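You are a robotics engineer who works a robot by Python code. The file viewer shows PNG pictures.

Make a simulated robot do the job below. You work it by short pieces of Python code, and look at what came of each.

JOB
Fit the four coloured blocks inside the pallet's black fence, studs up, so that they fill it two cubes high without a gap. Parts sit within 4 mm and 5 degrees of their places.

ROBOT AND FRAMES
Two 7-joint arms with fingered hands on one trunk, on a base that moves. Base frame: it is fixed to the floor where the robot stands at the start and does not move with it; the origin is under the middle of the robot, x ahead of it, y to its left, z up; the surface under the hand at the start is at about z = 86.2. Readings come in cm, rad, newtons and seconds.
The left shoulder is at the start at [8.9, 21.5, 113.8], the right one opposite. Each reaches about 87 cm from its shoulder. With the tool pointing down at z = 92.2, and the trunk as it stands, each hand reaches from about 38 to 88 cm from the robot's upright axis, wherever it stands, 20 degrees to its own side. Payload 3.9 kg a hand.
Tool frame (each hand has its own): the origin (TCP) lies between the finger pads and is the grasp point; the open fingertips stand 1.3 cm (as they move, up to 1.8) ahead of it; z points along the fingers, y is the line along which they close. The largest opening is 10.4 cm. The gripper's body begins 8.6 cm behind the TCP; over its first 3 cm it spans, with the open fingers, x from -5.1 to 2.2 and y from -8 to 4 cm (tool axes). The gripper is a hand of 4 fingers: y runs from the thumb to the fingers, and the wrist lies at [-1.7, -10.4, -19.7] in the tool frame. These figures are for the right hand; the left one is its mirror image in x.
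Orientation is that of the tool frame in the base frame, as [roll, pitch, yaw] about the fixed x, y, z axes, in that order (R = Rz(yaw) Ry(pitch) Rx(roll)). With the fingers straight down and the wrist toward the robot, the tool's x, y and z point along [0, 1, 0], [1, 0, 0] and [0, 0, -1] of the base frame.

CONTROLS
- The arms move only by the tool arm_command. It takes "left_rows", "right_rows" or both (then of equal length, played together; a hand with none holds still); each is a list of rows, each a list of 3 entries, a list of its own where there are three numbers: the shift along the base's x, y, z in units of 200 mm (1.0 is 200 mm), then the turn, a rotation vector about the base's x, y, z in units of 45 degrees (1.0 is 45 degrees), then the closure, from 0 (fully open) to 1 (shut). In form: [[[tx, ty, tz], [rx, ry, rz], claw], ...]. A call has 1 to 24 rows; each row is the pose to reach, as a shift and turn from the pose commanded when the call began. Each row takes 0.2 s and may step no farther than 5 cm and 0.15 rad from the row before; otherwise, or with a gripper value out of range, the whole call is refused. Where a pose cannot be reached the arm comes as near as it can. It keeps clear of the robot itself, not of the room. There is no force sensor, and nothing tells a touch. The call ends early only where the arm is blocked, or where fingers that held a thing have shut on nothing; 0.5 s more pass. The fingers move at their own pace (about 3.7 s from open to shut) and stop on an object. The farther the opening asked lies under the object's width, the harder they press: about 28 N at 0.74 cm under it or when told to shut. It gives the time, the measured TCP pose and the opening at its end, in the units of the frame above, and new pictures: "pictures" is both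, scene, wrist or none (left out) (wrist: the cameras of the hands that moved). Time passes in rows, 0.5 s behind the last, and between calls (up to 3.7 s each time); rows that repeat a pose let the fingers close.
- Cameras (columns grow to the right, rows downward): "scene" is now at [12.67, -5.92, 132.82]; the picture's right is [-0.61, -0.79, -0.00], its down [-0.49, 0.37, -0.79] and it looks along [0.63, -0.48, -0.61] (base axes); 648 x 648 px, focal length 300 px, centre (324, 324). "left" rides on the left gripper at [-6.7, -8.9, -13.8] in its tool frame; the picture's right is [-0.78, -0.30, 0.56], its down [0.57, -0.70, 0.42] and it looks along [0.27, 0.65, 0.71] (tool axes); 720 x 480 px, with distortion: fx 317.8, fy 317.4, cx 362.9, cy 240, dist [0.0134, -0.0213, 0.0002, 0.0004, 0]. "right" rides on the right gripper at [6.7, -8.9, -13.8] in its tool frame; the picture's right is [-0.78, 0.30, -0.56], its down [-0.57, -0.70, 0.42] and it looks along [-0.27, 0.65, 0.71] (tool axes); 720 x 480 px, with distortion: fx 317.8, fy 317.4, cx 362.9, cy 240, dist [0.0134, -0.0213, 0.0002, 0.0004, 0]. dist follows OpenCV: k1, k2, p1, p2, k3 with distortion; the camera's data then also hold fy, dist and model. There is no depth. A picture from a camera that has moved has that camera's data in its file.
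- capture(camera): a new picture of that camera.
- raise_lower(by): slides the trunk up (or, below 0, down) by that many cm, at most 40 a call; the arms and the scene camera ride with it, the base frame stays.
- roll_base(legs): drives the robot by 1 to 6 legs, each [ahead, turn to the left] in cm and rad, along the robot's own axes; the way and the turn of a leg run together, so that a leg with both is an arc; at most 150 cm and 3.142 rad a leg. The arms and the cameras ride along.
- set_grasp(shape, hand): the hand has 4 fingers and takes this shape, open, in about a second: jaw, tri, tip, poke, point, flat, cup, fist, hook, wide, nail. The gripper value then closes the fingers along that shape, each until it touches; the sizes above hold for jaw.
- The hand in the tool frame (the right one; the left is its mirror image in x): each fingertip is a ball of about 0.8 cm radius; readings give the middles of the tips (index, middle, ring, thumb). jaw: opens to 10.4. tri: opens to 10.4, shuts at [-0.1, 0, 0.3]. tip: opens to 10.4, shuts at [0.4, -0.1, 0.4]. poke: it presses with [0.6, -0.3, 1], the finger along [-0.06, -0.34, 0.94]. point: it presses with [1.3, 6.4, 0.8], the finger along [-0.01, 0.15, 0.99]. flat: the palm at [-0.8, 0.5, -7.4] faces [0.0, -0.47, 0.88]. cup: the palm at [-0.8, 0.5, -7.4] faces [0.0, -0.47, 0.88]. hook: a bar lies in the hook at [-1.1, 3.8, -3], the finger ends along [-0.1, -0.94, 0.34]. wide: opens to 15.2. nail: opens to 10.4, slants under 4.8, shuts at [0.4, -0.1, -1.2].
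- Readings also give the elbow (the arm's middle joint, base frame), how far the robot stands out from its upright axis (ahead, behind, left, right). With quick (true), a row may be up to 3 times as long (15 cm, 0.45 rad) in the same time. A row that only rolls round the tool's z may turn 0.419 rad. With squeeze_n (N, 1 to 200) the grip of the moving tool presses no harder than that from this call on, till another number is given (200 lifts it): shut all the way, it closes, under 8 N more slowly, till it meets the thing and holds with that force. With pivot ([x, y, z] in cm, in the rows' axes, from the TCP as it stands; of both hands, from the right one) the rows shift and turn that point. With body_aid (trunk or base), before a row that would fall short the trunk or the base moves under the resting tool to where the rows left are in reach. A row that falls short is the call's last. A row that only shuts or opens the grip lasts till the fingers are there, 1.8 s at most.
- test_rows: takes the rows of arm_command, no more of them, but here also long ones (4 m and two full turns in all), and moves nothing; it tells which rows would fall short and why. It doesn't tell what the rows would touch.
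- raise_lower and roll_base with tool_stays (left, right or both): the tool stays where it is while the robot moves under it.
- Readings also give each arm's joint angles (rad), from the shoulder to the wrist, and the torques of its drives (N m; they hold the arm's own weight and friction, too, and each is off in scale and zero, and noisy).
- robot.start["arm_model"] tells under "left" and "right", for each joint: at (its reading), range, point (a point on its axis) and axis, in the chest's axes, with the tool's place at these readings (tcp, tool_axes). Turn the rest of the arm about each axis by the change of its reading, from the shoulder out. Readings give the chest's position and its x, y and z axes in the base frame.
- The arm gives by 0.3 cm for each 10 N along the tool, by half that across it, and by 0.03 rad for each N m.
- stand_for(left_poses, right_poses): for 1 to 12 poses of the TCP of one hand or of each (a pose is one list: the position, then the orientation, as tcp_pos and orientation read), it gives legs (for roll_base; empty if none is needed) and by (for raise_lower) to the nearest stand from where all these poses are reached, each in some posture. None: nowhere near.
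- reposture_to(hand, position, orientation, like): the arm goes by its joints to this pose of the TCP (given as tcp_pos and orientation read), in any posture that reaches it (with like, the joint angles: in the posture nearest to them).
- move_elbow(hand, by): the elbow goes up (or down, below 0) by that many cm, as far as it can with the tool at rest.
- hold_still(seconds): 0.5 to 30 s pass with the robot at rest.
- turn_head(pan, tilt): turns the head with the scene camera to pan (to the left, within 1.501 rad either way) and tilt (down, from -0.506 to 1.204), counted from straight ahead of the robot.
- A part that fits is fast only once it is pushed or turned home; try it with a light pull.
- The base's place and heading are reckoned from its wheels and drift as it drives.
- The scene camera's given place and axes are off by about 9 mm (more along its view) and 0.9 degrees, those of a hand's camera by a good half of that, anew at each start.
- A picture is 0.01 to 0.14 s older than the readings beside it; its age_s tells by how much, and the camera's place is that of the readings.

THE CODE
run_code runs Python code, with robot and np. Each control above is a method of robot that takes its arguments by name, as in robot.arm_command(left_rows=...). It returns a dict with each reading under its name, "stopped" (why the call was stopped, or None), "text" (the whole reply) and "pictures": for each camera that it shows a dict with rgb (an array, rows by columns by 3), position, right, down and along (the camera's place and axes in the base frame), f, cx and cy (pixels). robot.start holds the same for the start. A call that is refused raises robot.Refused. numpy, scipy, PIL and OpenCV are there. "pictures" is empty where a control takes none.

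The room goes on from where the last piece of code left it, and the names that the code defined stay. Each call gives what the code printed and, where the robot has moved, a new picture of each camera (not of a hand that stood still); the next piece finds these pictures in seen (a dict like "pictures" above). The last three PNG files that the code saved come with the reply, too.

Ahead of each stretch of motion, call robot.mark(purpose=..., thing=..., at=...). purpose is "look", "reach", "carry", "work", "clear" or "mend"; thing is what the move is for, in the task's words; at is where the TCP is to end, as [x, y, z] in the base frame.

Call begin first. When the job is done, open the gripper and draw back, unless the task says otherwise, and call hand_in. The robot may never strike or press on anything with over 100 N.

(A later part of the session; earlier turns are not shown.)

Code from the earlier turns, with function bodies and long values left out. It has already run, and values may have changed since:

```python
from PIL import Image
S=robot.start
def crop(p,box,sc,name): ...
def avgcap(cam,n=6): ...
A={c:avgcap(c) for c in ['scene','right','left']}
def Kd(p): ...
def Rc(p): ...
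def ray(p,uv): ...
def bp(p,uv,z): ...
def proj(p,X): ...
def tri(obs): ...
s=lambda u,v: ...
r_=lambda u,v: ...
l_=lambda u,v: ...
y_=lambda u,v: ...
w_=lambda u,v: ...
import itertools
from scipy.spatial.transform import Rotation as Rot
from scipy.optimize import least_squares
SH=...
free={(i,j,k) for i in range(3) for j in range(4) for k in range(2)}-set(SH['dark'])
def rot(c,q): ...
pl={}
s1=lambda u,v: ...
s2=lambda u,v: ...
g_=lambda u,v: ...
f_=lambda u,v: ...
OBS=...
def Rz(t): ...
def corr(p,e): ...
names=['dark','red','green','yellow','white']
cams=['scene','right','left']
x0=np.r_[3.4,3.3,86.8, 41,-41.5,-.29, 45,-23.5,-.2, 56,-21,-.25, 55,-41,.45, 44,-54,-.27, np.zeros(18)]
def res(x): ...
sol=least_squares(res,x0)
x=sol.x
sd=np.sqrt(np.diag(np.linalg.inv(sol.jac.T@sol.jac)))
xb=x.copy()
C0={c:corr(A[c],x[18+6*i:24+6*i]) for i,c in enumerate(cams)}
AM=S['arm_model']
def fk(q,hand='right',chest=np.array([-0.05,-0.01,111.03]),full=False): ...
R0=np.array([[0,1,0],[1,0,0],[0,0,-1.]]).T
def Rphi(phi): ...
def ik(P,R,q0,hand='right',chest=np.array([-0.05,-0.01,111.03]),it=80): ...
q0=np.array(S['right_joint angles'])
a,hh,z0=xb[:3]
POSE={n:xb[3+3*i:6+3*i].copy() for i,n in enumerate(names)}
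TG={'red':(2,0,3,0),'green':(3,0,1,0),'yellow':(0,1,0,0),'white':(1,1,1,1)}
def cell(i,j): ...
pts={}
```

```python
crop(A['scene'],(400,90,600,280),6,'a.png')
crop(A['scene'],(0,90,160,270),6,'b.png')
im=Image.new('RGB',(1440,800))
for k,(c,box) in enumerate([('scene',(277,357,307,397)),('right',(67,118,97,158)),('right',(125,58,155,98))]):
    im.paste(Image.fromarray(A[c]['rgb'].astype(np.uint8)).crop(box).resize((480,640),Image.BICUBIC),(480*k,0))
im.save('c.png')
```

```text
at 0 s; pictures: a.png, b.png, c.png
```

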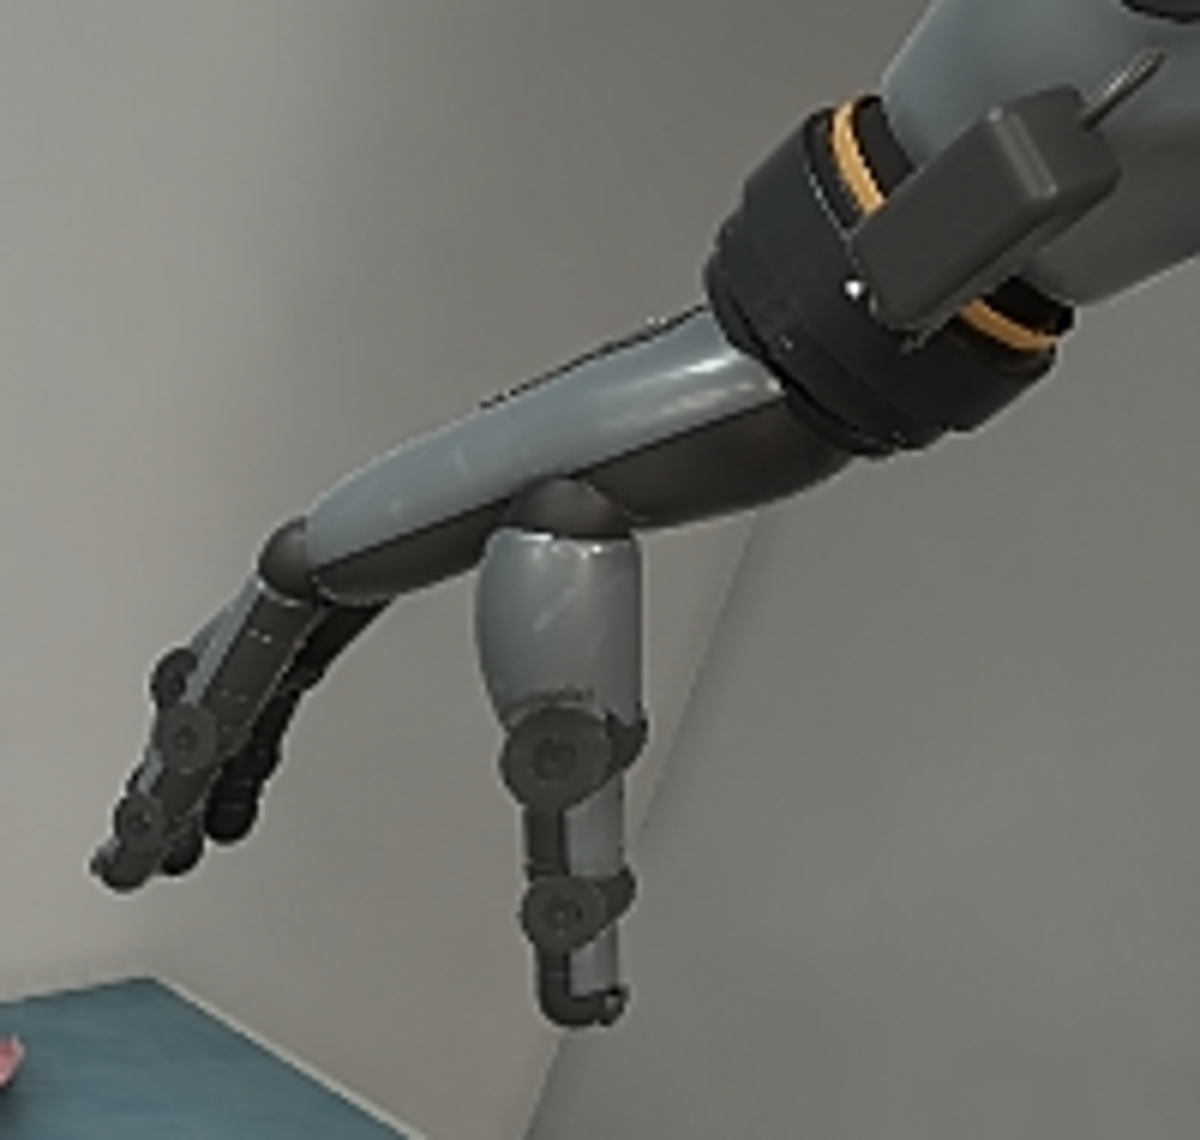

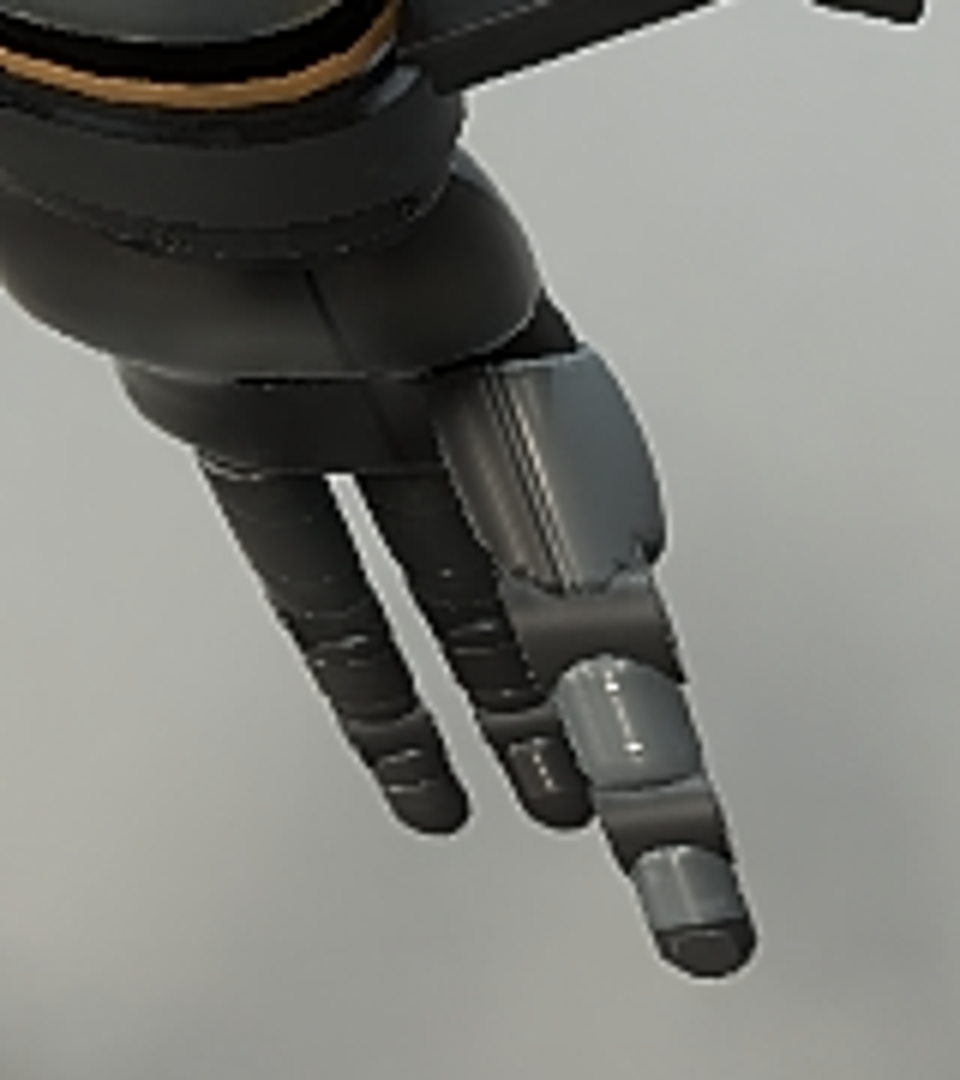

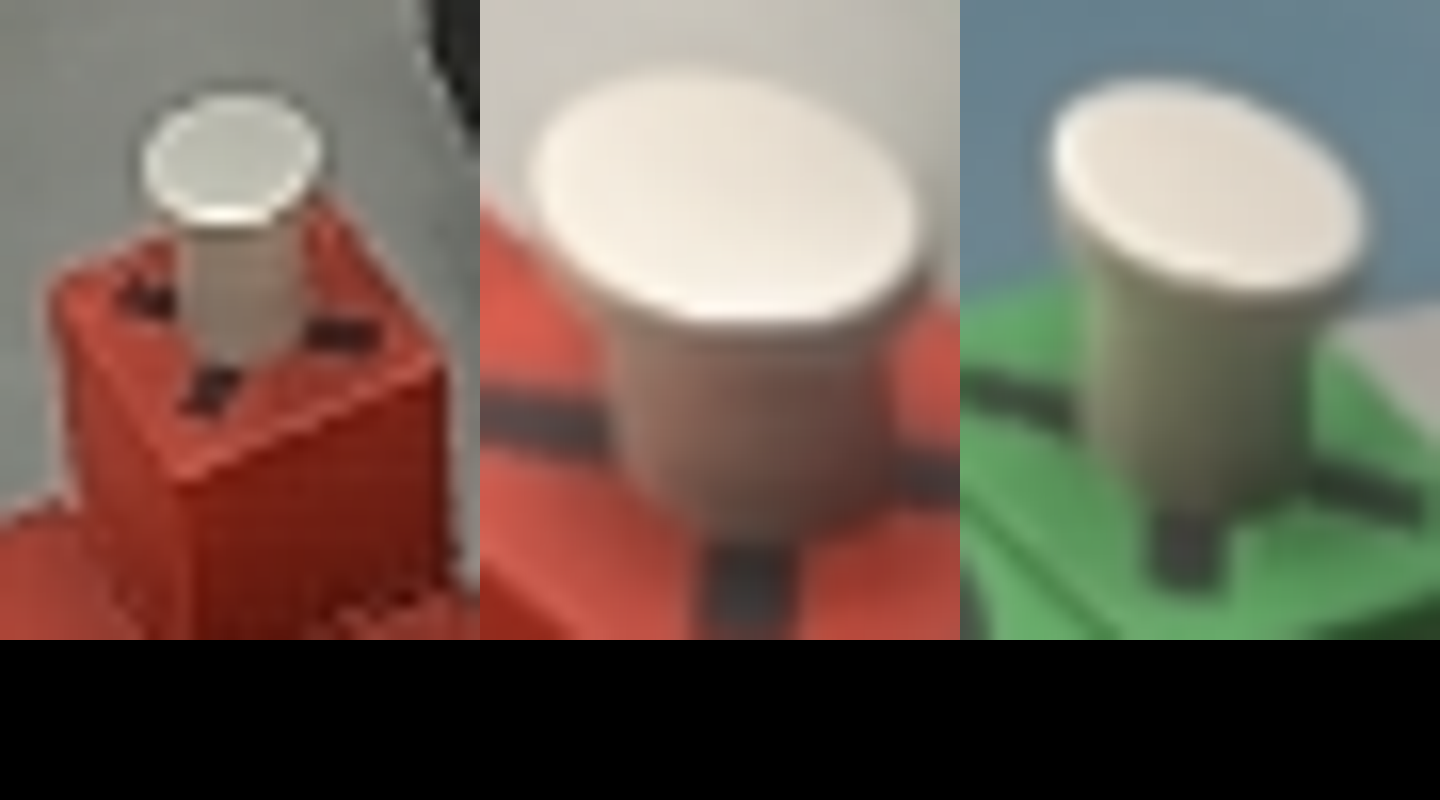

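```python
for dz in (12,18,24,30):
    ch=np.array([-0.05,-0.01,111.03+dz]); print('trunk',dz, list(range(-70,61,10)))
    for n in ['red pick','yellow place','white pick','white place']:
        P=pts[n]; out={}
        q,_,_=ik(P,Rphi(np.radians(60)),[0.0,1.3,0.2,1.3,-0.8,1.3,1.5],chest=ch)
        for d in range(60,-71,-10):
            q,e,mg=ik(P,Rphi(np.radians(d)),q,chest=ch,it=25); out[d]=mg if e<.005 else -e
        print('%13s'%n,' '.join('%5.2f'%out[d] for d in sorted(out)),q)
def pose_of(r,hand='right'):
    return np.array(r[hand+'_tcp_pos'],float),Rot.from_euler('xyz',r[hand+'_orientation']).as_matrix()
P,R=pose_of(S)
def row(P1,R1,g,P0,R0_): return [list((np.array(P1)-P0)/20),list(Rot.from_matrix(R1@R0_.T).as_rotvec()/(np.pi/4)),float(g)]
t=robot.test_rows(right_rows=[row([44.3,-24.5,102],Rphi(np.radians(35)),.6,P,R),row([44.3,-24.5,95.3],Rphi(np.radians(35)),.6,P,R),row([44.3,-24.5,104],Rphi(np.radians(35)),.6,P,R),row([43,-32,104],Rphi(np.radians(120)),.6,P,R),row([43,-32,104],Rphi(np.radians(205)),.6,P,R),row([43,-32,95.3],Rphi(np.radians(205)),.6,P,R)])
print(t['text'])
```

```text
trunk 12 [-70, -60, -50, -40, -30, -20, -10, 0, 10, 20, 30, 40, 50, 60]
     red pick -1.56 -1.34 -1.14 -0.91 -0.70 -0.47 -0.22  0.01  0.00 -0.59 -0.21  0.24  0.46  0.52 [-0.829 -0.401 -0.287  2.513 -2.862  1.377  3.002]
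 yellow place -1.06 -0.85 -0.60 -0.35 -0.10  0.08  0.16  0.15  0.10  0.37  0.51  0.56  0.62  0.77 [-0.031 -0.256  0.607  2.513 -2.862  1.607  3.002]
   white pick  0.34  0.33  0.34  0.36  0.40  0.45  0.47  0.47  0.47  0.50  0.56  0.69  0.83  0.87 [ 0.467  1.941 -1.147  2.17   0.765 -1.053  2.144]
  white place -1.15 -0.94 -0.71 -0.46 -0.21  0.01  0.13  0.15 -0.02  0.26  0.49  0.55  0.64  0.78 [-0.073 -0.325  0.503  2.513 -2.862  1.584  3.002]
trunk 18 [-70, -60, -50, -40, -30, -20, -10, 0, 10, 20, 30, 40, 50, 60]
     red pick -1.53 -1.24 -1.06 -0.90 -0.71 -0.46 -0.21 -0.01  0.15  0.20 -0.22  0.22  0.54  0.60 [-1.152 -0.401 -0.455  2.513 -2.862  1.168  3.002]
 yellow place  0.25  0.22  0.20  0.20  0.22  0.26  0.31  0.37  0.44  0.45  0.60  0.72  0.84  0.94 [ 0.114  1.578 -0.694  2.263  0.606 -1.469  2.195]
   white pick  0.55  0.53  0.52  0.52  0.52  0.42  0.35  0.43  0.71  0.77  0.86  0.94  1.02  0.89 [-0.306  1.089 -0.099  1.968  0.333 -1.407  1.646]
  white place -1.12 -0.93 -0.70 -0.45 -0.21 -0.01  0.00 -0.72 -0.03  0.57  0.62  0.71  0.80  0.90 [-0.182 -0.401  0.471  2.513 -2.862  1.337  3.002]
trunk 24 [-70, -60, -50, -40, -30, -20, -10, 0, 10, 20, 30, 40, 50, 60]
     red pick -1.44 -1.16 -0.99 -0.82 -0.68 -0.45 -0.21 -0.03  0.13  0.34  0.00  0.23  0.65  0.72 [-1.152 -0.401 -0.475  2.513 -2.862  0.974  3.002]
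 yellow place  0.42  0.39  0.37  0.36  0.38  0.41  0.46  0.52  0.59  0.69  0.79  0.89  0.98  1.07 [-0.095  1.175 -0.507  2.09   0.3   -1.541  1.987]
   white pick  0.66  0.64  0.64  0.65  0.69  0.74  0.80  0.89  0.94  0.95  1.00  1.06  1.04  0.89 [-0.215  1.239 -0.399  1.854  0.35  -1.229  1.877]
  white place  0.40  0.38  0.35  0.33  0.34  0.36  0.40  0.46  0.53  0.65  0.75  0.84  0.93  1.01 [ 0.014  1.148 -0.617  2.098  0.3   -1.611  2.04 ]
trunk 30 [-70, -60, -50, -40, -30, -20, -10, 0, 10, 20, 30, 40, 50, 60]
     red pick  0.36  0.38  0.44  0.49  0.45  0.42  0.41  0.42  0.44  0.49  0.57  0.66  0.80  0.87 [-0.128  0.079 -0.414  1.78  -0.622 -1.643  1.56 ]
 yellow place  0.53  0.57  0.54  0.54  0.54  0.57  0.61  0.67  0.76  0.86  0.96  1.05  1.10  1.14 [-0.146  0.894 -0.458  1.901  0.072 -1.475  1.849]
   white pick  0.83  0.82  0.82  0.83  0.86  0.91  0.98  1.03  1.02  1.03  1.06  0.95  0.83  0.71 [-0.187  0.987 -0.383  1.663  0.171 -1.176  1.776]
  white place  0.46  0.57  0.53  0.52  0.52  0.53  0.57  0.62  0.70  0.80  0.90  0.99  1.08  1.16 [-0.095  0.815 -0.497  1.895  0.02  -1.544  1.848]
right hand would fall short: row 1, 5, 6 (row 1: joint 6, 7 at its end (1 is at the shoulder); short by 28.2 cm and 0.559 rad; another posture of the arm reaches the last pose; with body_aid the robot looks for a place from which the rows are in reach)
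right fingertips at the last pose, as now bent (base frame): [[38.0, -35.6, 95.0], [37.0, -33.5, 94.9], [36.0, -31.3, 95.3], [48.3, -29.5, 95.2]]
at 0 s; pictures: scene
```

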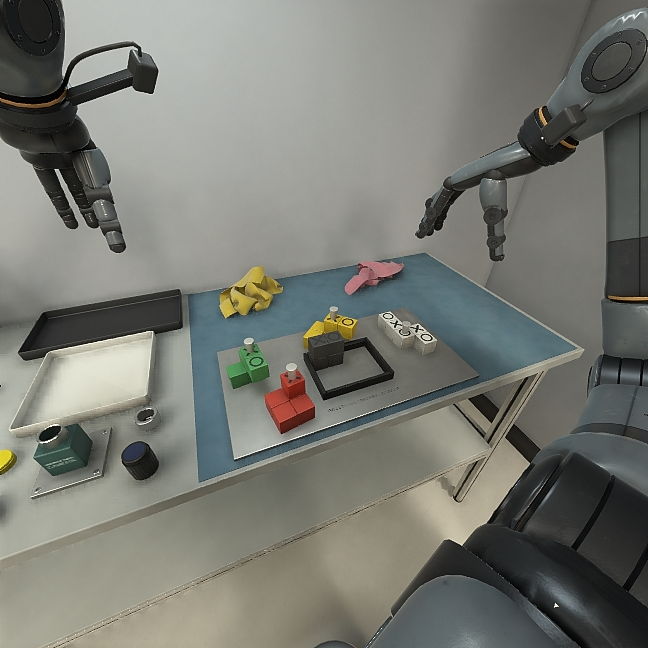

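```python
from scipy.ndimage import map_coordinates, gaussian_filter
from PIL import ImageDraw
def poly_edges(cells,ns=4):
    # convex edge samples: (grid point, inset dir, tangent, n1, n2)
    cs=set(cells); out=[]; E=np.eye(3,dtype=int)
    for c in cells:
        c=np.array(c)
        for t in range(3):
            u,v=[k for k in range(3) if k!=t]
            for su in(-1,1):
                for sv in(-1,1):
                    n1,n2=su*E[u],sv*E[v]
                    if tuple(c+n1) in cs or tuple(c+n2) in cs or tuple(c+n1+n2) in cs: continue
                    for f in np.linspace(-.33,.33,ns):
                        out.append((c+[0,0,.5]+.5*(n1+n2)+f*E[t],-(n1+n2)*[1,1,0],E[t],n1,n2))
    return [np.array(z,float) for z in zip(*out)]
ED={n:poly_edges(SH[n]) for n in SH}
G={'a':a,'h':hh,'g':.04,'z0':z0,'fi':.15,'fw':.8,'fh':1.7,'sh':2.7,'cr':.9,'ro':1.2,'ri':.9}
OC={'red':[],'green':[(-1,0,2)],'yellow':[(-1,0,2)],'white':[(2,0,1),(0,0,1),(-1,-1,1)],'dark':[]}
def local_pts(n,G):
    P,I,T,N1,N2=ED[n]
    X=[P*[G['a'],G['a'],G['h']]+I*G['g']];Ts=[T];A1=[N1];A2=[N2];kind=[np.zeros(len(P))]
    up=np.array([0,0,1.])
    def circ(c,r,k,m=12,side=False):
        th=np.arange(m)*2*np.pi/m+.1; d=np.c_[np.cos(th),np.sin(th),0*th]
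        X.append(c+r*d);Ts.append(np.cross(up,d));A1.append(np.tile(up,(m,1)));A2.append(d if side else np.tile(up,(m,1)));kind.append(np.full(m,k))
    if n!='dark':
        top=(1 if n=='white' else 2)*G['h']; circ(np.array([0,0,top+G['sh']]),G['cr'],1,side=True)
    for c in OC[n]:
        c=np.array(c)*[G['a'],G['a'],G['h']]; circ(c,(G['ro']+G['ri'])/2,2,16)
    if n=='dark':
        lo=np.array([-.5,-.5])*G['a']; hi=np.array([2.5,3.5])*G['a']
        for ax in (0,1):
            for sg,b in ((-1,lo),(1,hi)):
                o=np.zeros(3);o[ax]=sg; t=np.zeros(3);t[1-ax]=1
                f=np.linspace(lo[1-ax]+.6,hi[1-ax]-.6,12); base=np.zeros((12,3)); base[:,1-ax]=f; base[:,ax]=b[ax]
                for off,z,n1,n2,k in ((G['fi'],0,-o,-up,3),(G['fi']+G['fw'],0,o,-up,4),(G['fi']+G['fw'],G['fh'],o,up,5)):
                    X.append(base+off*o+z*up);Ts.append(np.tile(t,(12,1)));A1.append(np.tile(n1,(12,1)));A2.append(np.tile(n2,(12,1)));kind.append(np.full(12,k))
    return [np.concatenate(z) for z in (X,Ts,A1,A2,kind)]
def boxes(n,G):
    B=[]; sc=np.array([G['a'],G['a'],G['h']])
    for c in SH[n]:
        c=np.array(c)+[0,0,.5]; B.append((c*sc,sc/2-[G['g']+.03,G['g']+.03,.02]))
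    for c,d in itertools.combinations(SH[n],2):
        if np.abs(np.subtract(c,d)).sum()==1: B.append(((np.add(c,d)/2+[0,0,.5])*sc,sc/2-[G['g']+.03,G['g']+.03,.02]))
    if n!='dark':
        top=(1 if n=='white' else 2)*G['h']; B.append((np.array([0,0,top+G['sh']/2]),np.array([.9,.9,G['sh']/2-.03])))
    else:
        m=G['fi']+G['fw']/2; c=np.array([1,1.5,0])*G['a']+[0,0,G['fh']/2]; hx,hy=1.5*G['a']+m,2*G['a']+m; w=G['fw']/2-.02
        for sg in(-1,1):
            B.append((c+[sg*hx,0,0],np.array([w,hy+w,G['fh']/2-.02]))); B.append((c+[0,sg*hy,0],np.array([hx+w,w,G['fh']/2-.02])))
    return B
def occluded(X,cpos,poses,G,caps=()):
    occ=np.zeros(len(X),bool)
    for n,(t,R) in poses.items():
        o=(X-t)@R; d=(cpos-X)@R; d=np.where(np.abs(d)<1e-9,1e-9,d)
        for c,hs in boxes(n,G):
            t1=(c-hs-o)/d;t2=(c+hs-o)/d; tn=np.minimum(t1,t2).max(1); tf=np.maximum(t1,t2).min(1)
            occ|=(tn<tf)&(tf>1e-4)&(tn<1)
    for c,r in caps:
        d=cpos-X; u=np.clip(((c-X)*d).sum(1)/(d*d).sum(1),0,1); occ|=np.linalg.norm(X+u[:,None]*d-c,axis=1)<r
    return occ
def match(p,n,poses,G,w=2.5,caps=(),thr=5):
    t,R=poses[n]; X,T,N1,N2,kind=local_pts(n,G); Xw=X@R.T+t; cp=np.array(p['position'])
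    v=cp-Xw; v/=np.linalg.norm(v,axis=1)[:,None]; d1=((N1@R.T)*v).sum(1); d2=((N2@R.T)*v).sum(1)
    ok=(np.maximum(d1,d2)>.1)&~((np.minimum(d1,d2)>0)&(np.minimum(d1,d2)<.15))&~occluded(Xw,cp,poses,G,caps)&((-v)@Rc(p)[:,2]>.5)
    ok&=~((kind==5)&(d1>0))
    uv=proj(p,Xw); tt=proj(p,Xw+.05*T@R.T)-uv; L=np.linalg.norm(tt,axis=1); tt/=L[:,None]+1e-12; nn=np.c_[-tt[:,1],tt[:,0]]
    H,W=p['rgb'].shape[:2]; ok&=(uv[:,0]>5)&(uv[:,0]<W-6)&(uv[:,1]>5)&(uv[:,1]<H-6)
    idx=np.where(ok)[0]
    if len(idx)==0: return idx,np.zeros((0,2)),np.zeros((0,2))
    if 'sm' not in p: p['sm']=gaussian_filter(np.asarray(p['rgb'],float),(.5,.5,0))
    ss=np.arange(-w-1,w+1.01,.25)
    Q=uv[idx,None,None,:]+ss[None,:,None,None]*nn[idx,None,None,:]+np.array([-1,0,1.])[None,None,:,None]*tt[idx,None,None,:]
    prof=np.stack([map_coordinates(p['sm'][...,c],[Q[...,1],Q[...,0]],order=1,mode='nearest').mean(2) for c in range(3)],-1)
    prof=gaussian_filter(prof,(0,1.5,0)); gr=np.linalg.norm(np.gradient(prof,.25,axis=1),axis=2)
    I=[];U=[]
    for k,i in enumerate(idx):
        g=gr[k] if kind[i]!=2 else prof[k].sum(1).max()-prof[k].sum(1)
        sc=g*np.exp(-.5*(ss/(w*.9))**2); pk=[j for j in range(4,len(ss)-4) if g[j]>=g[j-1] and g[j]>g[j+1] and g[j]>thr]
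        if not pk: continue
        j=max(pk,key=lambda j:sc[j]); o=.5*(g[j-1]-g[j+1])/(g[j-1]-2*g[j]+g[j+1])
        I.append(i);U.append(uv[i]+(ss[j]+.25*o)*nn[i])
    I=np.array(I,int); return I,np.array(U).reshape(-1,2),nn[I]
def overlay(p,poses,G,name,box=None,sc=None,M=None,caps=(),only=None):
    UV=[]
    for n,(t,R) in poses.items():
        X,T,N1,N2,kind=local_pts(n,G); Xw=X@R.T+t; ok=~occluded(Xw,np.array(p['position']),poses,G,caps)&((Xw-p['position'])@Rc(p)[:,2]>.45*np.linalg.norm(Xw-p['position'],axis=1))
        UV.append((n,proj(p,Xw-.15*T@R.T)[ok],proj(p,Xw+.15*T@R.T)[ok]))
    H,W=p['rgb'].shape[:2]
    if box is None:
        al=np.vstack([u for n,u,_ in UV if only is None or n in only]); box=(int(max(0,al[:,0].min()-15)),int(max(0,al[:,1].min()-15)),int(min(W,al[:,0].max()+15)),int(min(H,al[:,1].max()+15)))
    if sc is None: sc=max(1,min(10,1250//max(box[2]-box[0],box[3]-box[1])))
    im=Image.fromarray(np.asarray(p['rgb']).astype(np.uint8)).crop(box); im=im.resize((im.width*sc,im.height*sc),Image.BICUBIC); D=ImageDraw.Draw(im)
    f=lambda u:tuple((u-box[:2]+.5)*sc)
    for n,u1,u2 in UV:
        for a_,b_ in zip(u1,u2): D.line([f(a_),f(b_)],fill=(0,255,255),width=1)
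    im.save(name); return box,sc
# parameter store
PR={'e_scene':xb[18:24].copy(),'e_right':xb[24:30].copy(),'e_left':xb[30:36].copy()}
for k in G: PR[k]=np.array([G[k]],float)
for n in names: PR[n+'0']=POSE[n].copy()
PRI={'z0':(np.array([86.8]),np.array([.4])),'ri':(np.array([.9]),np.array([.001]))}
for c in cams: PRI['e_'+c]=(np.zeros(6),(1 if c=='scene' else .55)*np.array([.45,.45,.7,.009,.009,.009]))
VIEWS=[]
def addview(cam,p,state,caps=()):
    k='v%d'%len(VIEWS); PR[k]=np.zeros(6); PRI[k]=(np.zeros(6),np.array([.05,.05,.05,.0012,.0012,.0012]))
    p=dict(p); p['sm']=gaussian_filter(np.asarray(p['rgb'],float),(.5,.5,0))
    VIEWS.append({'cam':cam,'p':p,'state':dict(state),'k':k,'caps':caps,'M':{}}); return VIEWS[-1]
def getG(PR): return {k:PR[k][0] for k in G}
def getpose(PR,key):
    b=PR[key]
    if len(b)==3: return np.array([b[0],b[1],PR['z0'][0]]),Rz(b[2])
    return b[:3],Rot.from_rotvec([b[4],b[5],0]).as_matrix()@Rz(b[3])
def vcam(PR,V): return corr(V['p'],PR['e_'+V['cam']]+PR[V['k']])
def vposes(PR,V): return {n:getpose(PR,k) for n,k in V['state'].items()}
def rematch(Vs,w):
    for V in Vs:
        p=vcam(PR,V); po=vposes(PR,V)
        V['M']={n:match(p,n,po,getG(PR),w,V['caps']) for n in po if n not in V.get('skip',())}
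def solve(keys=None,Vs=None,verbose=True):
    Vs=VIEWS if Vs is None else Vs; keys=list(PR) if keys is None else keys
    sl={};o=0
    for k in keys: sl[k]=slice(o,o+len(PR[k])); o+=len(PR[k])
    xx=np.concatenate([PR[k] for k in keys]); LP={}
    def vres(Q,V):
        g=getG(Q); gk=tuple(g.values())
        if gk not in LP: LP[gk]={n:local_pts(n,g)[0] for n in SH}
        p=vcam(Q,V); o=[np.zeros(0)]
        for n,(I,U,N) in V['M'].items():
            if len(I)==0: continue
            t,R=getpose(Q,V['state'][n]); o.append(((proj(p,LP[gk][n][I]@R.T+t)-U)*N).sum(1))
        return np.concatenate(o)
    for it in range(5):
        Hs=np.eye(o)*1e-3; b=np.zeros(o); rr=[]
        for V in Vs:
            r=vres(PR,V); rr.append(r); wt=1/(1+(r/.5)**2)/.6**2; cols=[];J=[]
            for k in list(G)+['e_'+V['cam'],V['k']]+list(V['state'].values()):
                if k not in sl: continue
                for i in range(len(PR[k])):
                    Q=dict(PR); Q[k]=PR[k].copy(); Q[k][i]+=1e-5; J.append((vres(Q,V)-r)/1e-5); cols.append(sl[k].start+i)
            if not cols or len(r)==0: continue
            J=np.array(J); Hs[np.ix_(cols,cols)]+=(J*wt)@J.T; b[cols]+=(J*wt)@r
        for k in keys:
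            if k in PRI:
                m,s_=PRI[k]; ii=np.arange(sl[k].start,sl[k].stop); Hs[ii,ii]+=1/s_**2; b[ii]+=(PR[k]-m)/s_**2
        dx=-np.linalg.solve(Hs,b)
        for k in keys: PR[k]=PR[k]+dx[sl[k]]
    sd=np.sqrt(np.diag(np.linalg.inv(Hs)))
    if verbose:
        print('res',[(len(r),round(float(np.median(np.abs(r))),2)) for r in rr if len(r)])
        for k in keys:
            if not(k[0]=='v') and (verbose is True or k in verbose): print(k,PR[k],'+-',sd[sl[k]])
ST={n:n+'0' for n in names}
for c in cams: addview(c,A[c],ST)
for w in (3,2,1.5):
    rematch(VIEWS,w); solve(verbose=(w==1.5))
for V,f in zip(VIEWS,'abc'): overlay(vcam(PR,V),vposes(PR,V),getG(PR),f+'.png')
print(robot.test_rows(right_rows=[[[0,0,-.5],[0,0,0],0],[[0,0,-1],[0,0,0],0]])['text'])
```

```text
res [(479, 0.15), (470, 0.15), (73, 0.2)]
e_scene [ 0.392 -0.242 -0.101  0.009  0.014  0.007] +- [0.235 0.221 0.321 0.002 0.003 0.003]
e_right [ 0.109  0.135  0.385 -0.016 -0.011 -0.001] +- [0.195 0.197 0.242 0.002 0.002 0.003]
e_left [-0.199  0.218  0.363 -0.004 -0.006  0.002] +- [0.215 0.192 0.233 0.003 0.003 0.003]
a [3.408] +- [0.024]
h [3.357] +- [0.027]
g [0.065] +- [0.006]
z0 [87.149] +- [0.306]
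fi [0.063] +- [0.024]
fw [0.766] +- [0.034]
fh [1.916] +- [0.062]
sh [2.512] +- [0.027]
cr [0.922] +- [0.011]
ro [1.311] +- [0.021]
ri [0.9] +- [0.001]
dark0 [ 39.692 -41.88   -0.298] +- [0.223 0.204 0.004]
red0 [ 44.176 -24.52   -0.134] +- [0.221 0.186 0.005]
green0 [ 54.892 -21.995  -0.175] +- [0.252 0.197 0.004]
yellow0 [ 53.214 -41.443   0.455] +- [0.251 0.209 0.005]
white0 [ 42.505 -53.623  -0.27 ] +- [0.237 0.251 0.004]
every row is in reach
right fingertips at the last pose, as now bent (base frame): [[40.4, -48.7, 95.0], [40.5, -51.0, 94.9], [40.4, -53.4, 95.3], [28.5, -49.9, 95.2]]
at 0 s; pictures: scene, a.png, b.png, c.png
```

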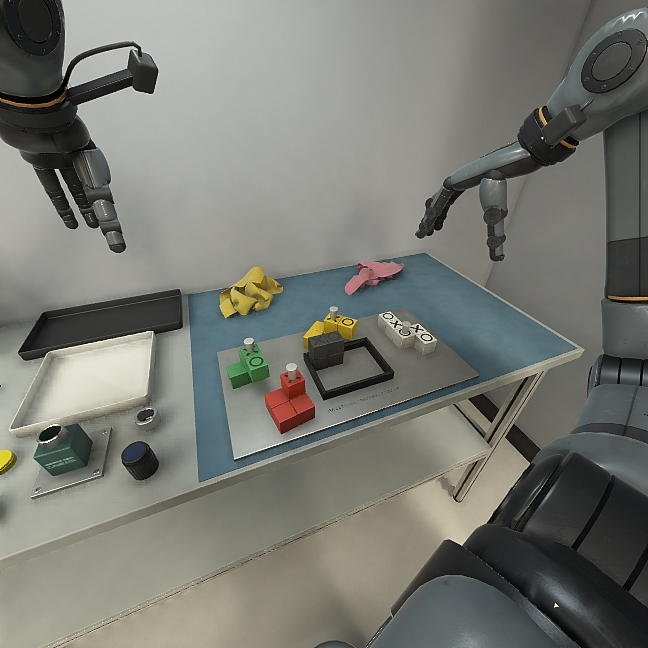

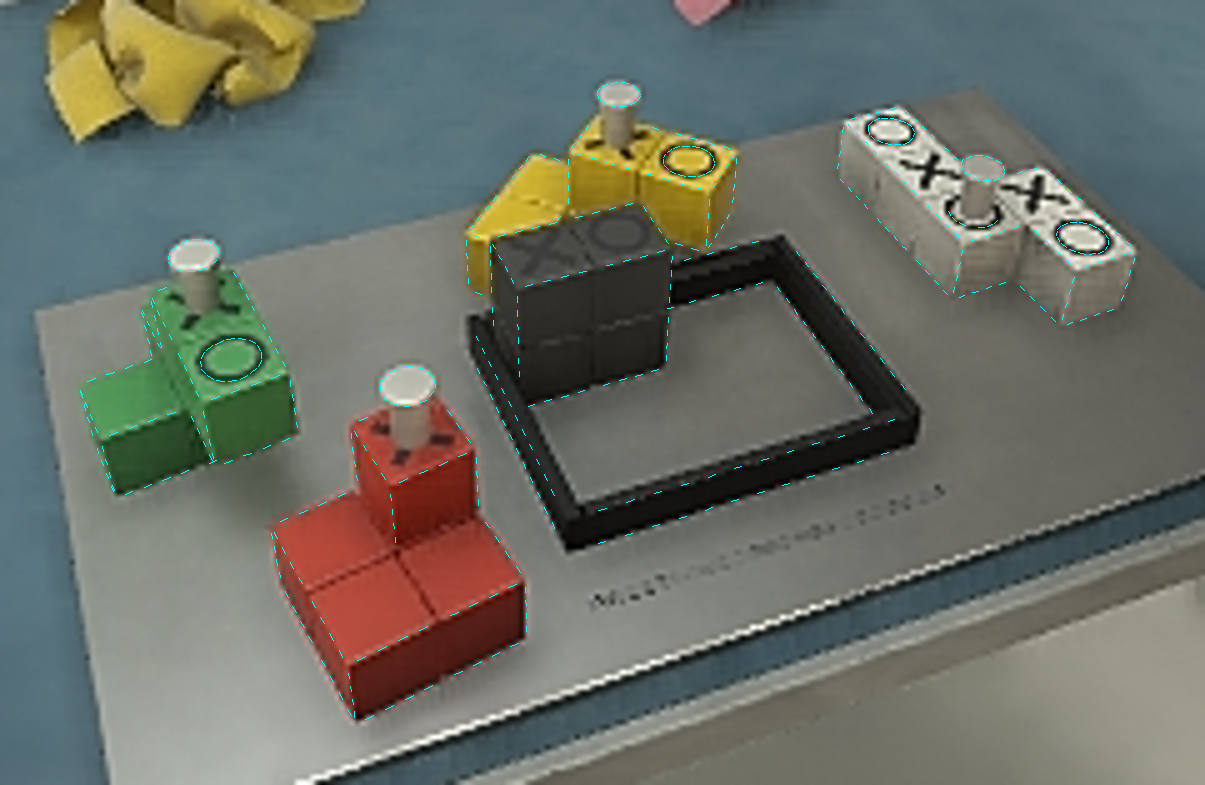

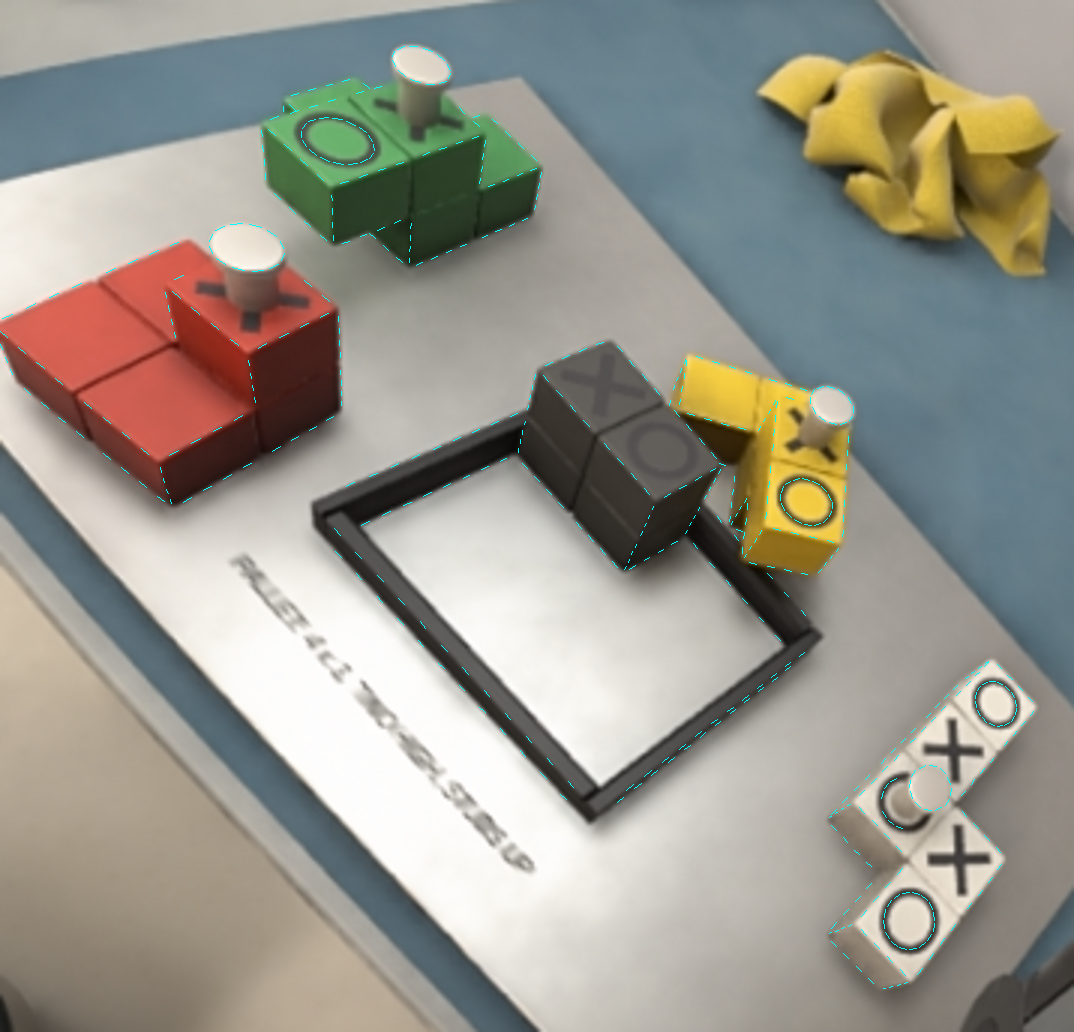

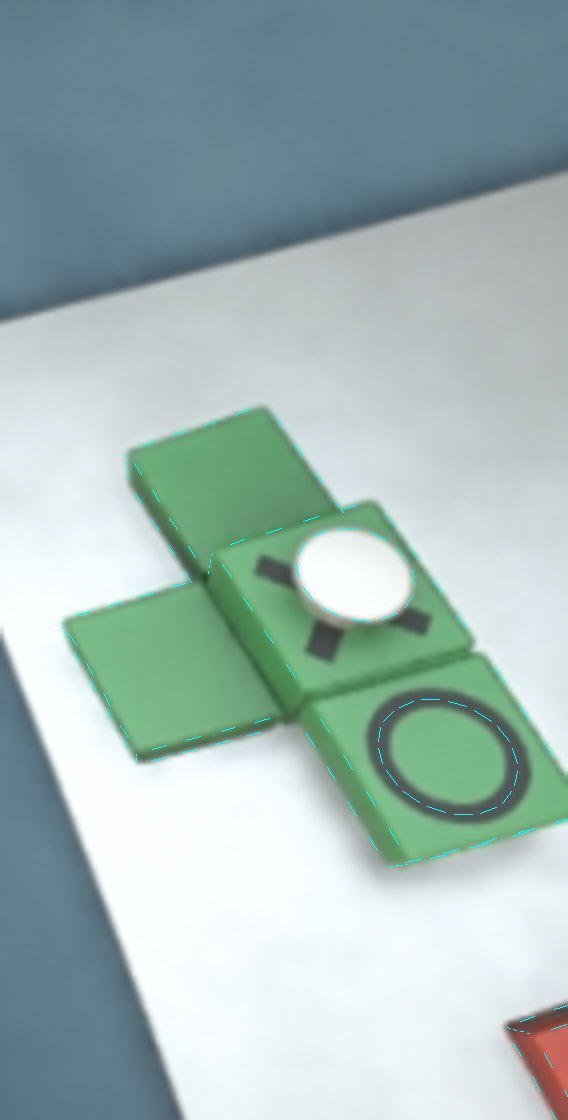

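```python
robot.mark(purpose="reach",thing="red block",at=[44.2,-24.5,95.4])
r=robot.raise_lower(by=20,tool_stays='right'); print(r['stopped'])
r=robot.set_grasp(shape='tri',hand='right'); print(r['text'])
P,R=pose_of(r)
t=robot.test_rows(right_rows=[row([39,-42,111],Rphi(np.radians(25)),.6,P,R),row([44.3,-24.5,102],Rphi(np.radians(40)),.6,P,R),row([44.3,-24.5,95.3],Rphi(np.radians(40)),.6,P,R),row([44.3,-24.5,104],Rphi(np.radians(40)),.6,P,R),row([43,-32,104],Rphi(np.radians(120)),.6,P,R),row([43,-32,104],Rphi(np.radians(210)),.6,P,R),row([43,-32,95.3],Rphi(np.radians(210)),.6,P,R)])
print(t['text'])
```

```text
None
time_s: 4.4
left_tcp_pos: [60.1, -8.41, 138.84]
left_orientation: [-3.14, -0.001, 1.571]
left_grip_width: 10.41
left_shape: jaw
left_fingertips: [[-1.2, 5.93, 0.26], [1.14, 5.99, 0.41], [3.44, 6.01, -0.07], [0.02, -5.99, 0.03]]
left_joint angles: [1.983, 0.545, -1.138, 1.031, -1.796, 1.592, -2.243]
left_joint torques: [16.82, 5.35, 7.92, -2.46, -0.1, -0.38, 0.07]
left_elbow: [34.51, 22.22, 147.22]
right_tcp_pos: [34.66, -49.94, 115.29]
right_orientation: [-3.141, 0.0, 1.574]
right_grip_width: 10.37
right_shape: tri
right_fingertips: [[1.17, 5.9, 0.34], [-1.11, 6.03, 0.4], [-2.98, -0.84, -4.83], [0.01, -5.98, 0.05]]
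right_joint angles: [-0.302, 0.719, 1.04, 2.026, -1.962, 1.726, 2.786]
right_joint torques: [2.85, 12.16, 5.56, 3.29, 0.95, -0.63, 0.0]
right_elbow: [0.3, -42.87, 111.7]
trunk travel left (down, up): [-76.3, 17.7]
robot x, y, heading: [-0.01, 0.13, 0.001]
stands out: [67.8, 23.5, 29.5, 61.8]
chest position: [-0.07, 0.0, 131.17]
chest axes: [[1.0, 0.0, -0.0001], [0.0, 1.0, 0.0002], [0.0001, -0.0002, 1.0]]
head pan, tilt: [-0.656, 0.66]
right hand would fall short: row 6, 7 (row 6: joint 5, 7 at its end (1 is at the shoulder); short by 0.2 cm and 2.391 rad; another posture of the arm reaches the last pose; with body_aid the robot looks for a place from which the rows are in reach)
right fingertips at the last pose, as now bent (base frame): [[38.3, -35.9, 95.0], [37.1, -34.0, 94.9], [42.1, -28.9, 100.1], [48.1, -28.9, 95.2]]
at 4 s; pictures: scene, left
```

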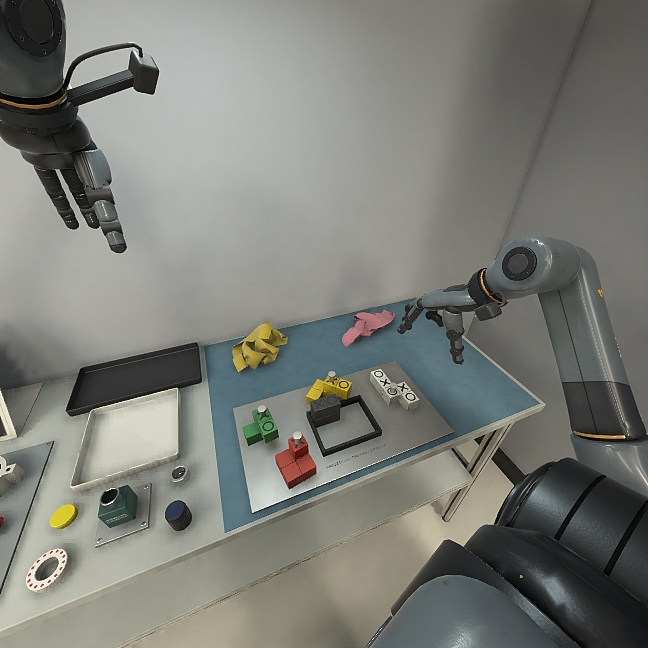

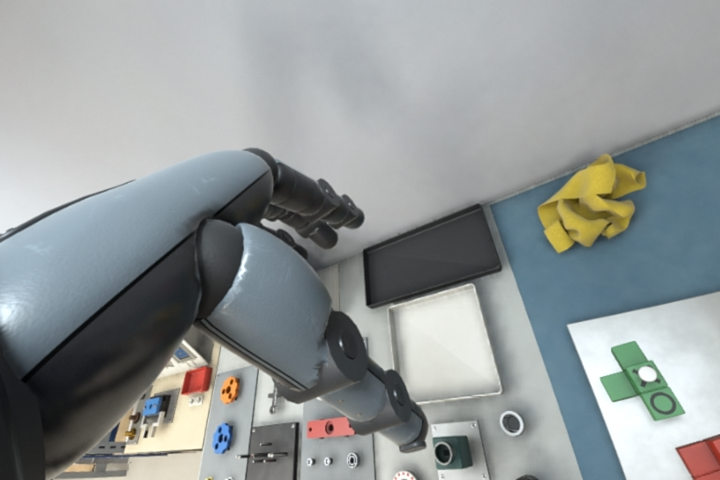

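```python
def mkrows(poses,r):
    P0,R0_=CMD if CMD is not None else pose_of(r); rows=[]; prev=np.zeros(3)
    for P1,R1,g in poses:
        v=Rot.from_matrix(R1@R0_.T).as_rotvec(); n=np.linalg.norm(v)
        if n>1e-6:
            v2=v*(1-2*np.pi/n)
            if np.linalg.norm(v2-prev)<np.linalg.norm(v-prev): v=v2
        prev=v; rows.append([[float(z) for z in (np.array(P1)-P0)/20],[float(z) for z in v/(np.pi/4)],float(g)])
    return rows
CMD=None
Rd=lambda d:Rphi(np.radians(d))
t=robot.test_rows(right_rows=mkrows([([39,-42,111],Rd(25),.6),([44.3,-24.5,102],Rd(40),.6),([44.3,-24.5,95.3],Rd(40),.6),([44.3,-24.5,104],Rd(40),.6),([43,-32,104],Rd(120),.6),([43,-32,104],Rd(210),.6),([43,-32,95.3],Rd(210),.6),([43,-32,102],Rd(210),.6),([55,-22,102],Rd(150),.6),([55,-22,95],Rd(150),.6),([55,-22,106],Rd(150),.6),([41,-38.6,106],Rd(53),.6),([41,-38.6,95],Rd(53),.6),([53,-41.4,95],Rd(70),.6),([43,-43,95],Rd(27),.6),([42.5,-53.6,100],Rd(-60),.6),([42.5,-53.6,92],Rd(-60),.6),([42.5,-53.6,102],Rd(-60),.6),([44,-39.6,102],Rd(28),.6),([44,-39.6,95],Rd(28),.6)],r))
print(t['text'])
for c in ['scene','left']: addview(c,avgcap(c,3),ST)
for w in (3,1.5):
    rematch(VIEWS,w); solve(verbose=(w==1.5))
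```

```text
right hand would fall short: row 16 (row 16: the arm can't take that pose from this posture; short by 10.6 cm and 1.379 rad; another posture of the arm reaches the last pose; with body_aid the robot looks for a place from which the rows are in reach)
right fingertips at the last pose, as now bent (base frame): [[48.5, -35.7, 94.7], [49.7, -37.7, 94.6], [44.5, -42.6, 99.8], [38.5, -42.3, 94.9]]
res [(480, 0.15), (471, 0.16), (73, 0.2), (470, 0.11), (51, 0.14)]
e_scene [ 0.369 -0.265 -0.085  0.01   0.015  0.007] +- [0.228 0.2   0.274 0.002 0.003 0.002]
e_right [ 0.101  0.07   0.376 -0.017 -0.012 -0.002] +- [0.184 0.188 0.236 0.002 0.002 0.003]
e_left [-0.124  0.244  0.33  -0.002 -0.01   0.003] +- [0.197 0.189 0.229 0.003 0.003 0.003]
a [3.406] +- [0.015]
h [3.355] +- [0.019]
g [0.063] +- [0.006]
z0 [87.19] +- [0.247]
fi [0.064] +- [0.022]
fw [0.765] +- [0.03]
fh [1.914] +- [0.056]
sh [2.505] +- [0.022]
cr [0.916] +- [0.009]
ro [1.306] +- [0.016]
ri [0.9] +- [0.001]
dark0 [ 39.704 -41.846  -0.298] +- [0.22  0.191 0.004]
red0 [ 44.184 -24.492  -0.134] +- [0.215 0.183 0.005]
green0 [ 54.884 -21.976  -0.174] +- [0.228 0.193 0.004]
yellow0 [ 53.223 -41.402   0.456] +- [0.231 0.197 0.005]
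white0 [ 42.52  -53.586  -0.269] +- [0.233 0.212 0.004]
at 4 s; pictures: scene
```

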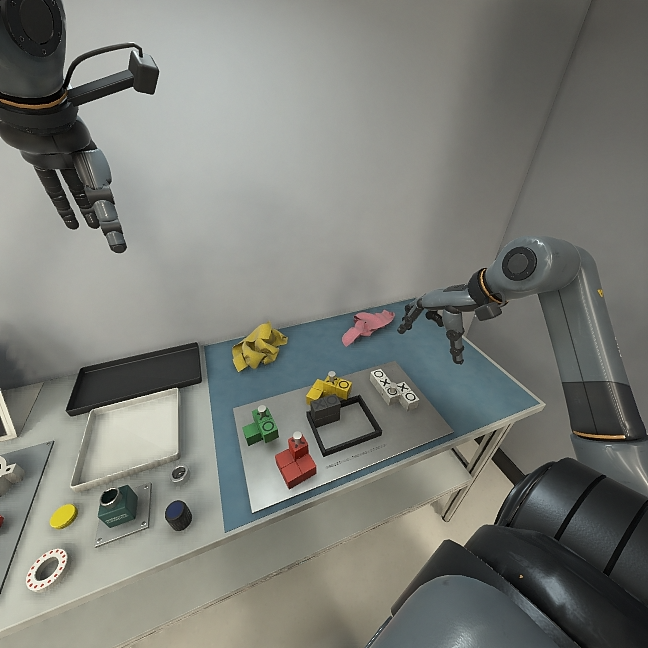

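```python
from scipy.spatial.transform import Slerp
CMD=pose_of(r); GRIP=0.; LAST=r
def ease(u): return .5*u+.5*(3*u*u-2*u**3)
def seg(P0,R0_,P1,R1,g,n=None,vs=3.0,vr=.125,fn=ease):
    P0=np.array(P0,float);P1=np.array(P1,float); v=Rot.from_matrix(R1@R0_.T).as_rotvec()
    if n is None: n=int(np.ceil(max(1,np.linalg.norm(P1-P0)*1.25/vs,np.linalg.norm(v)*1.25/vr)))
    return [(P0+(P1-P0)*fn(k/n),Rot.from_rotvec(v*fn(k/n)).as_matrix()@R0_,g) for k in range(1,n+1)]
def play(poses,test=True,**kw):
    global CMD,GRIP,LAST
    for i in range(0,len(poses),24):
        ch=poses[i:i+24]; rows=mkrows(ch,LAST)
        if test:
            t=robot.test_rows(right_rows=rows)['text']
            if 'every row' not in t: print('NOT RUN',t); return None
        LAST=robot.arm_command(right_rows=rows,**kw)
        if LAST['stopped']:
            print('STOPPED',LAST['text']); CMD=pose_of(LAST); return LAST
        CMD=(np.array(ch[-1][0],float),ch[-1][1]); GRIP=ch[-1][2]
    show(); return LAST
def show():
    r=LAST; P,R=pose_of(r)
    print('t',r['time_s'],'tcp',P,'cmd',CMD[0],'rot err',Rot.from_matrix(R@CMD[1].T).as_rotvec(),'w',r['right_grip_width'],'\n tips',r['right_fingertips'],'\n q',r['right_joint angles'],'tau',r['right_joint torques'],'chest',r['chest position'])
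def handcaps(r):
    P,R=pose_of(r); T=np.array(r['right_fingertips']); o=[]
    for tip,root,r0,r1 in ((T[0],[1.2,3.0,-6],1.0,1.7),(T[1],[-1.1,3.0,-6],1.0,1.7),(T[2],[-3.4,2.5,-5],1.0,1.7),(T[3],[0.3,-4.5,-7],1.05,2.4)):
        for u in np.linspace(0,1,12): o.append((P+R@(tip*(1-u)+np.array(root)*u),r0*(1-u)+r1*u))
    for c,rr in (([-1,0,-10],4),([-1,-4,-12],4),([-1.7,-7,-15],4.5),([-1.7,-10.4,-19.7],5),([6.7,-8.9,-16],0.0)): o.append((P+R@np.array(c),rr))
    return o
P0,R0c=CMD; P1=np.array([44.2,-24.5,100.0]); n=14
poses=[(P0+(P1-P0)*np.array([ease(u),ease(u),ease(u)**1.3]),Rd(40*(1-(1-u)**2)),.62) for u in np.arange(1,n+1)/n]
r=play(poses)
def look(state,cs=('right','scene'),n=3):
    return [addview(c,avgcap(c,n),state,handcaps(LAST)) for c in cs]
Vs=look(ST)
for V,f in zip(Vs,'abc'): overlay(vcam(PR,V),vposes(PR,V),getG(PR),f+'.png',caps=V['caps'])
```

```text
t 7.7 tcp [ 44.06 -24.3  100.02] cmd [ 44.2 -24.5 100. ] rot err [-0.     0.     0.001] w 4.01 
 tips [[0.98, 2.76, 0.45], [-1.1, 2.71, 0.36], [-2.98, -0.73, -5.38], [0.04, -2.88, 0.17]] 
 q [-0.134, 0.541, 0.22, 2.063, -2.154, 1.442, 2.543] tau [6.31, 5.5, 5.21, 6.05, 1.32, -0.68, 0.0] chest [0.07, 0.02, 131.03]
at 8 s; pictures: scene, right, a.png, b.png
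```

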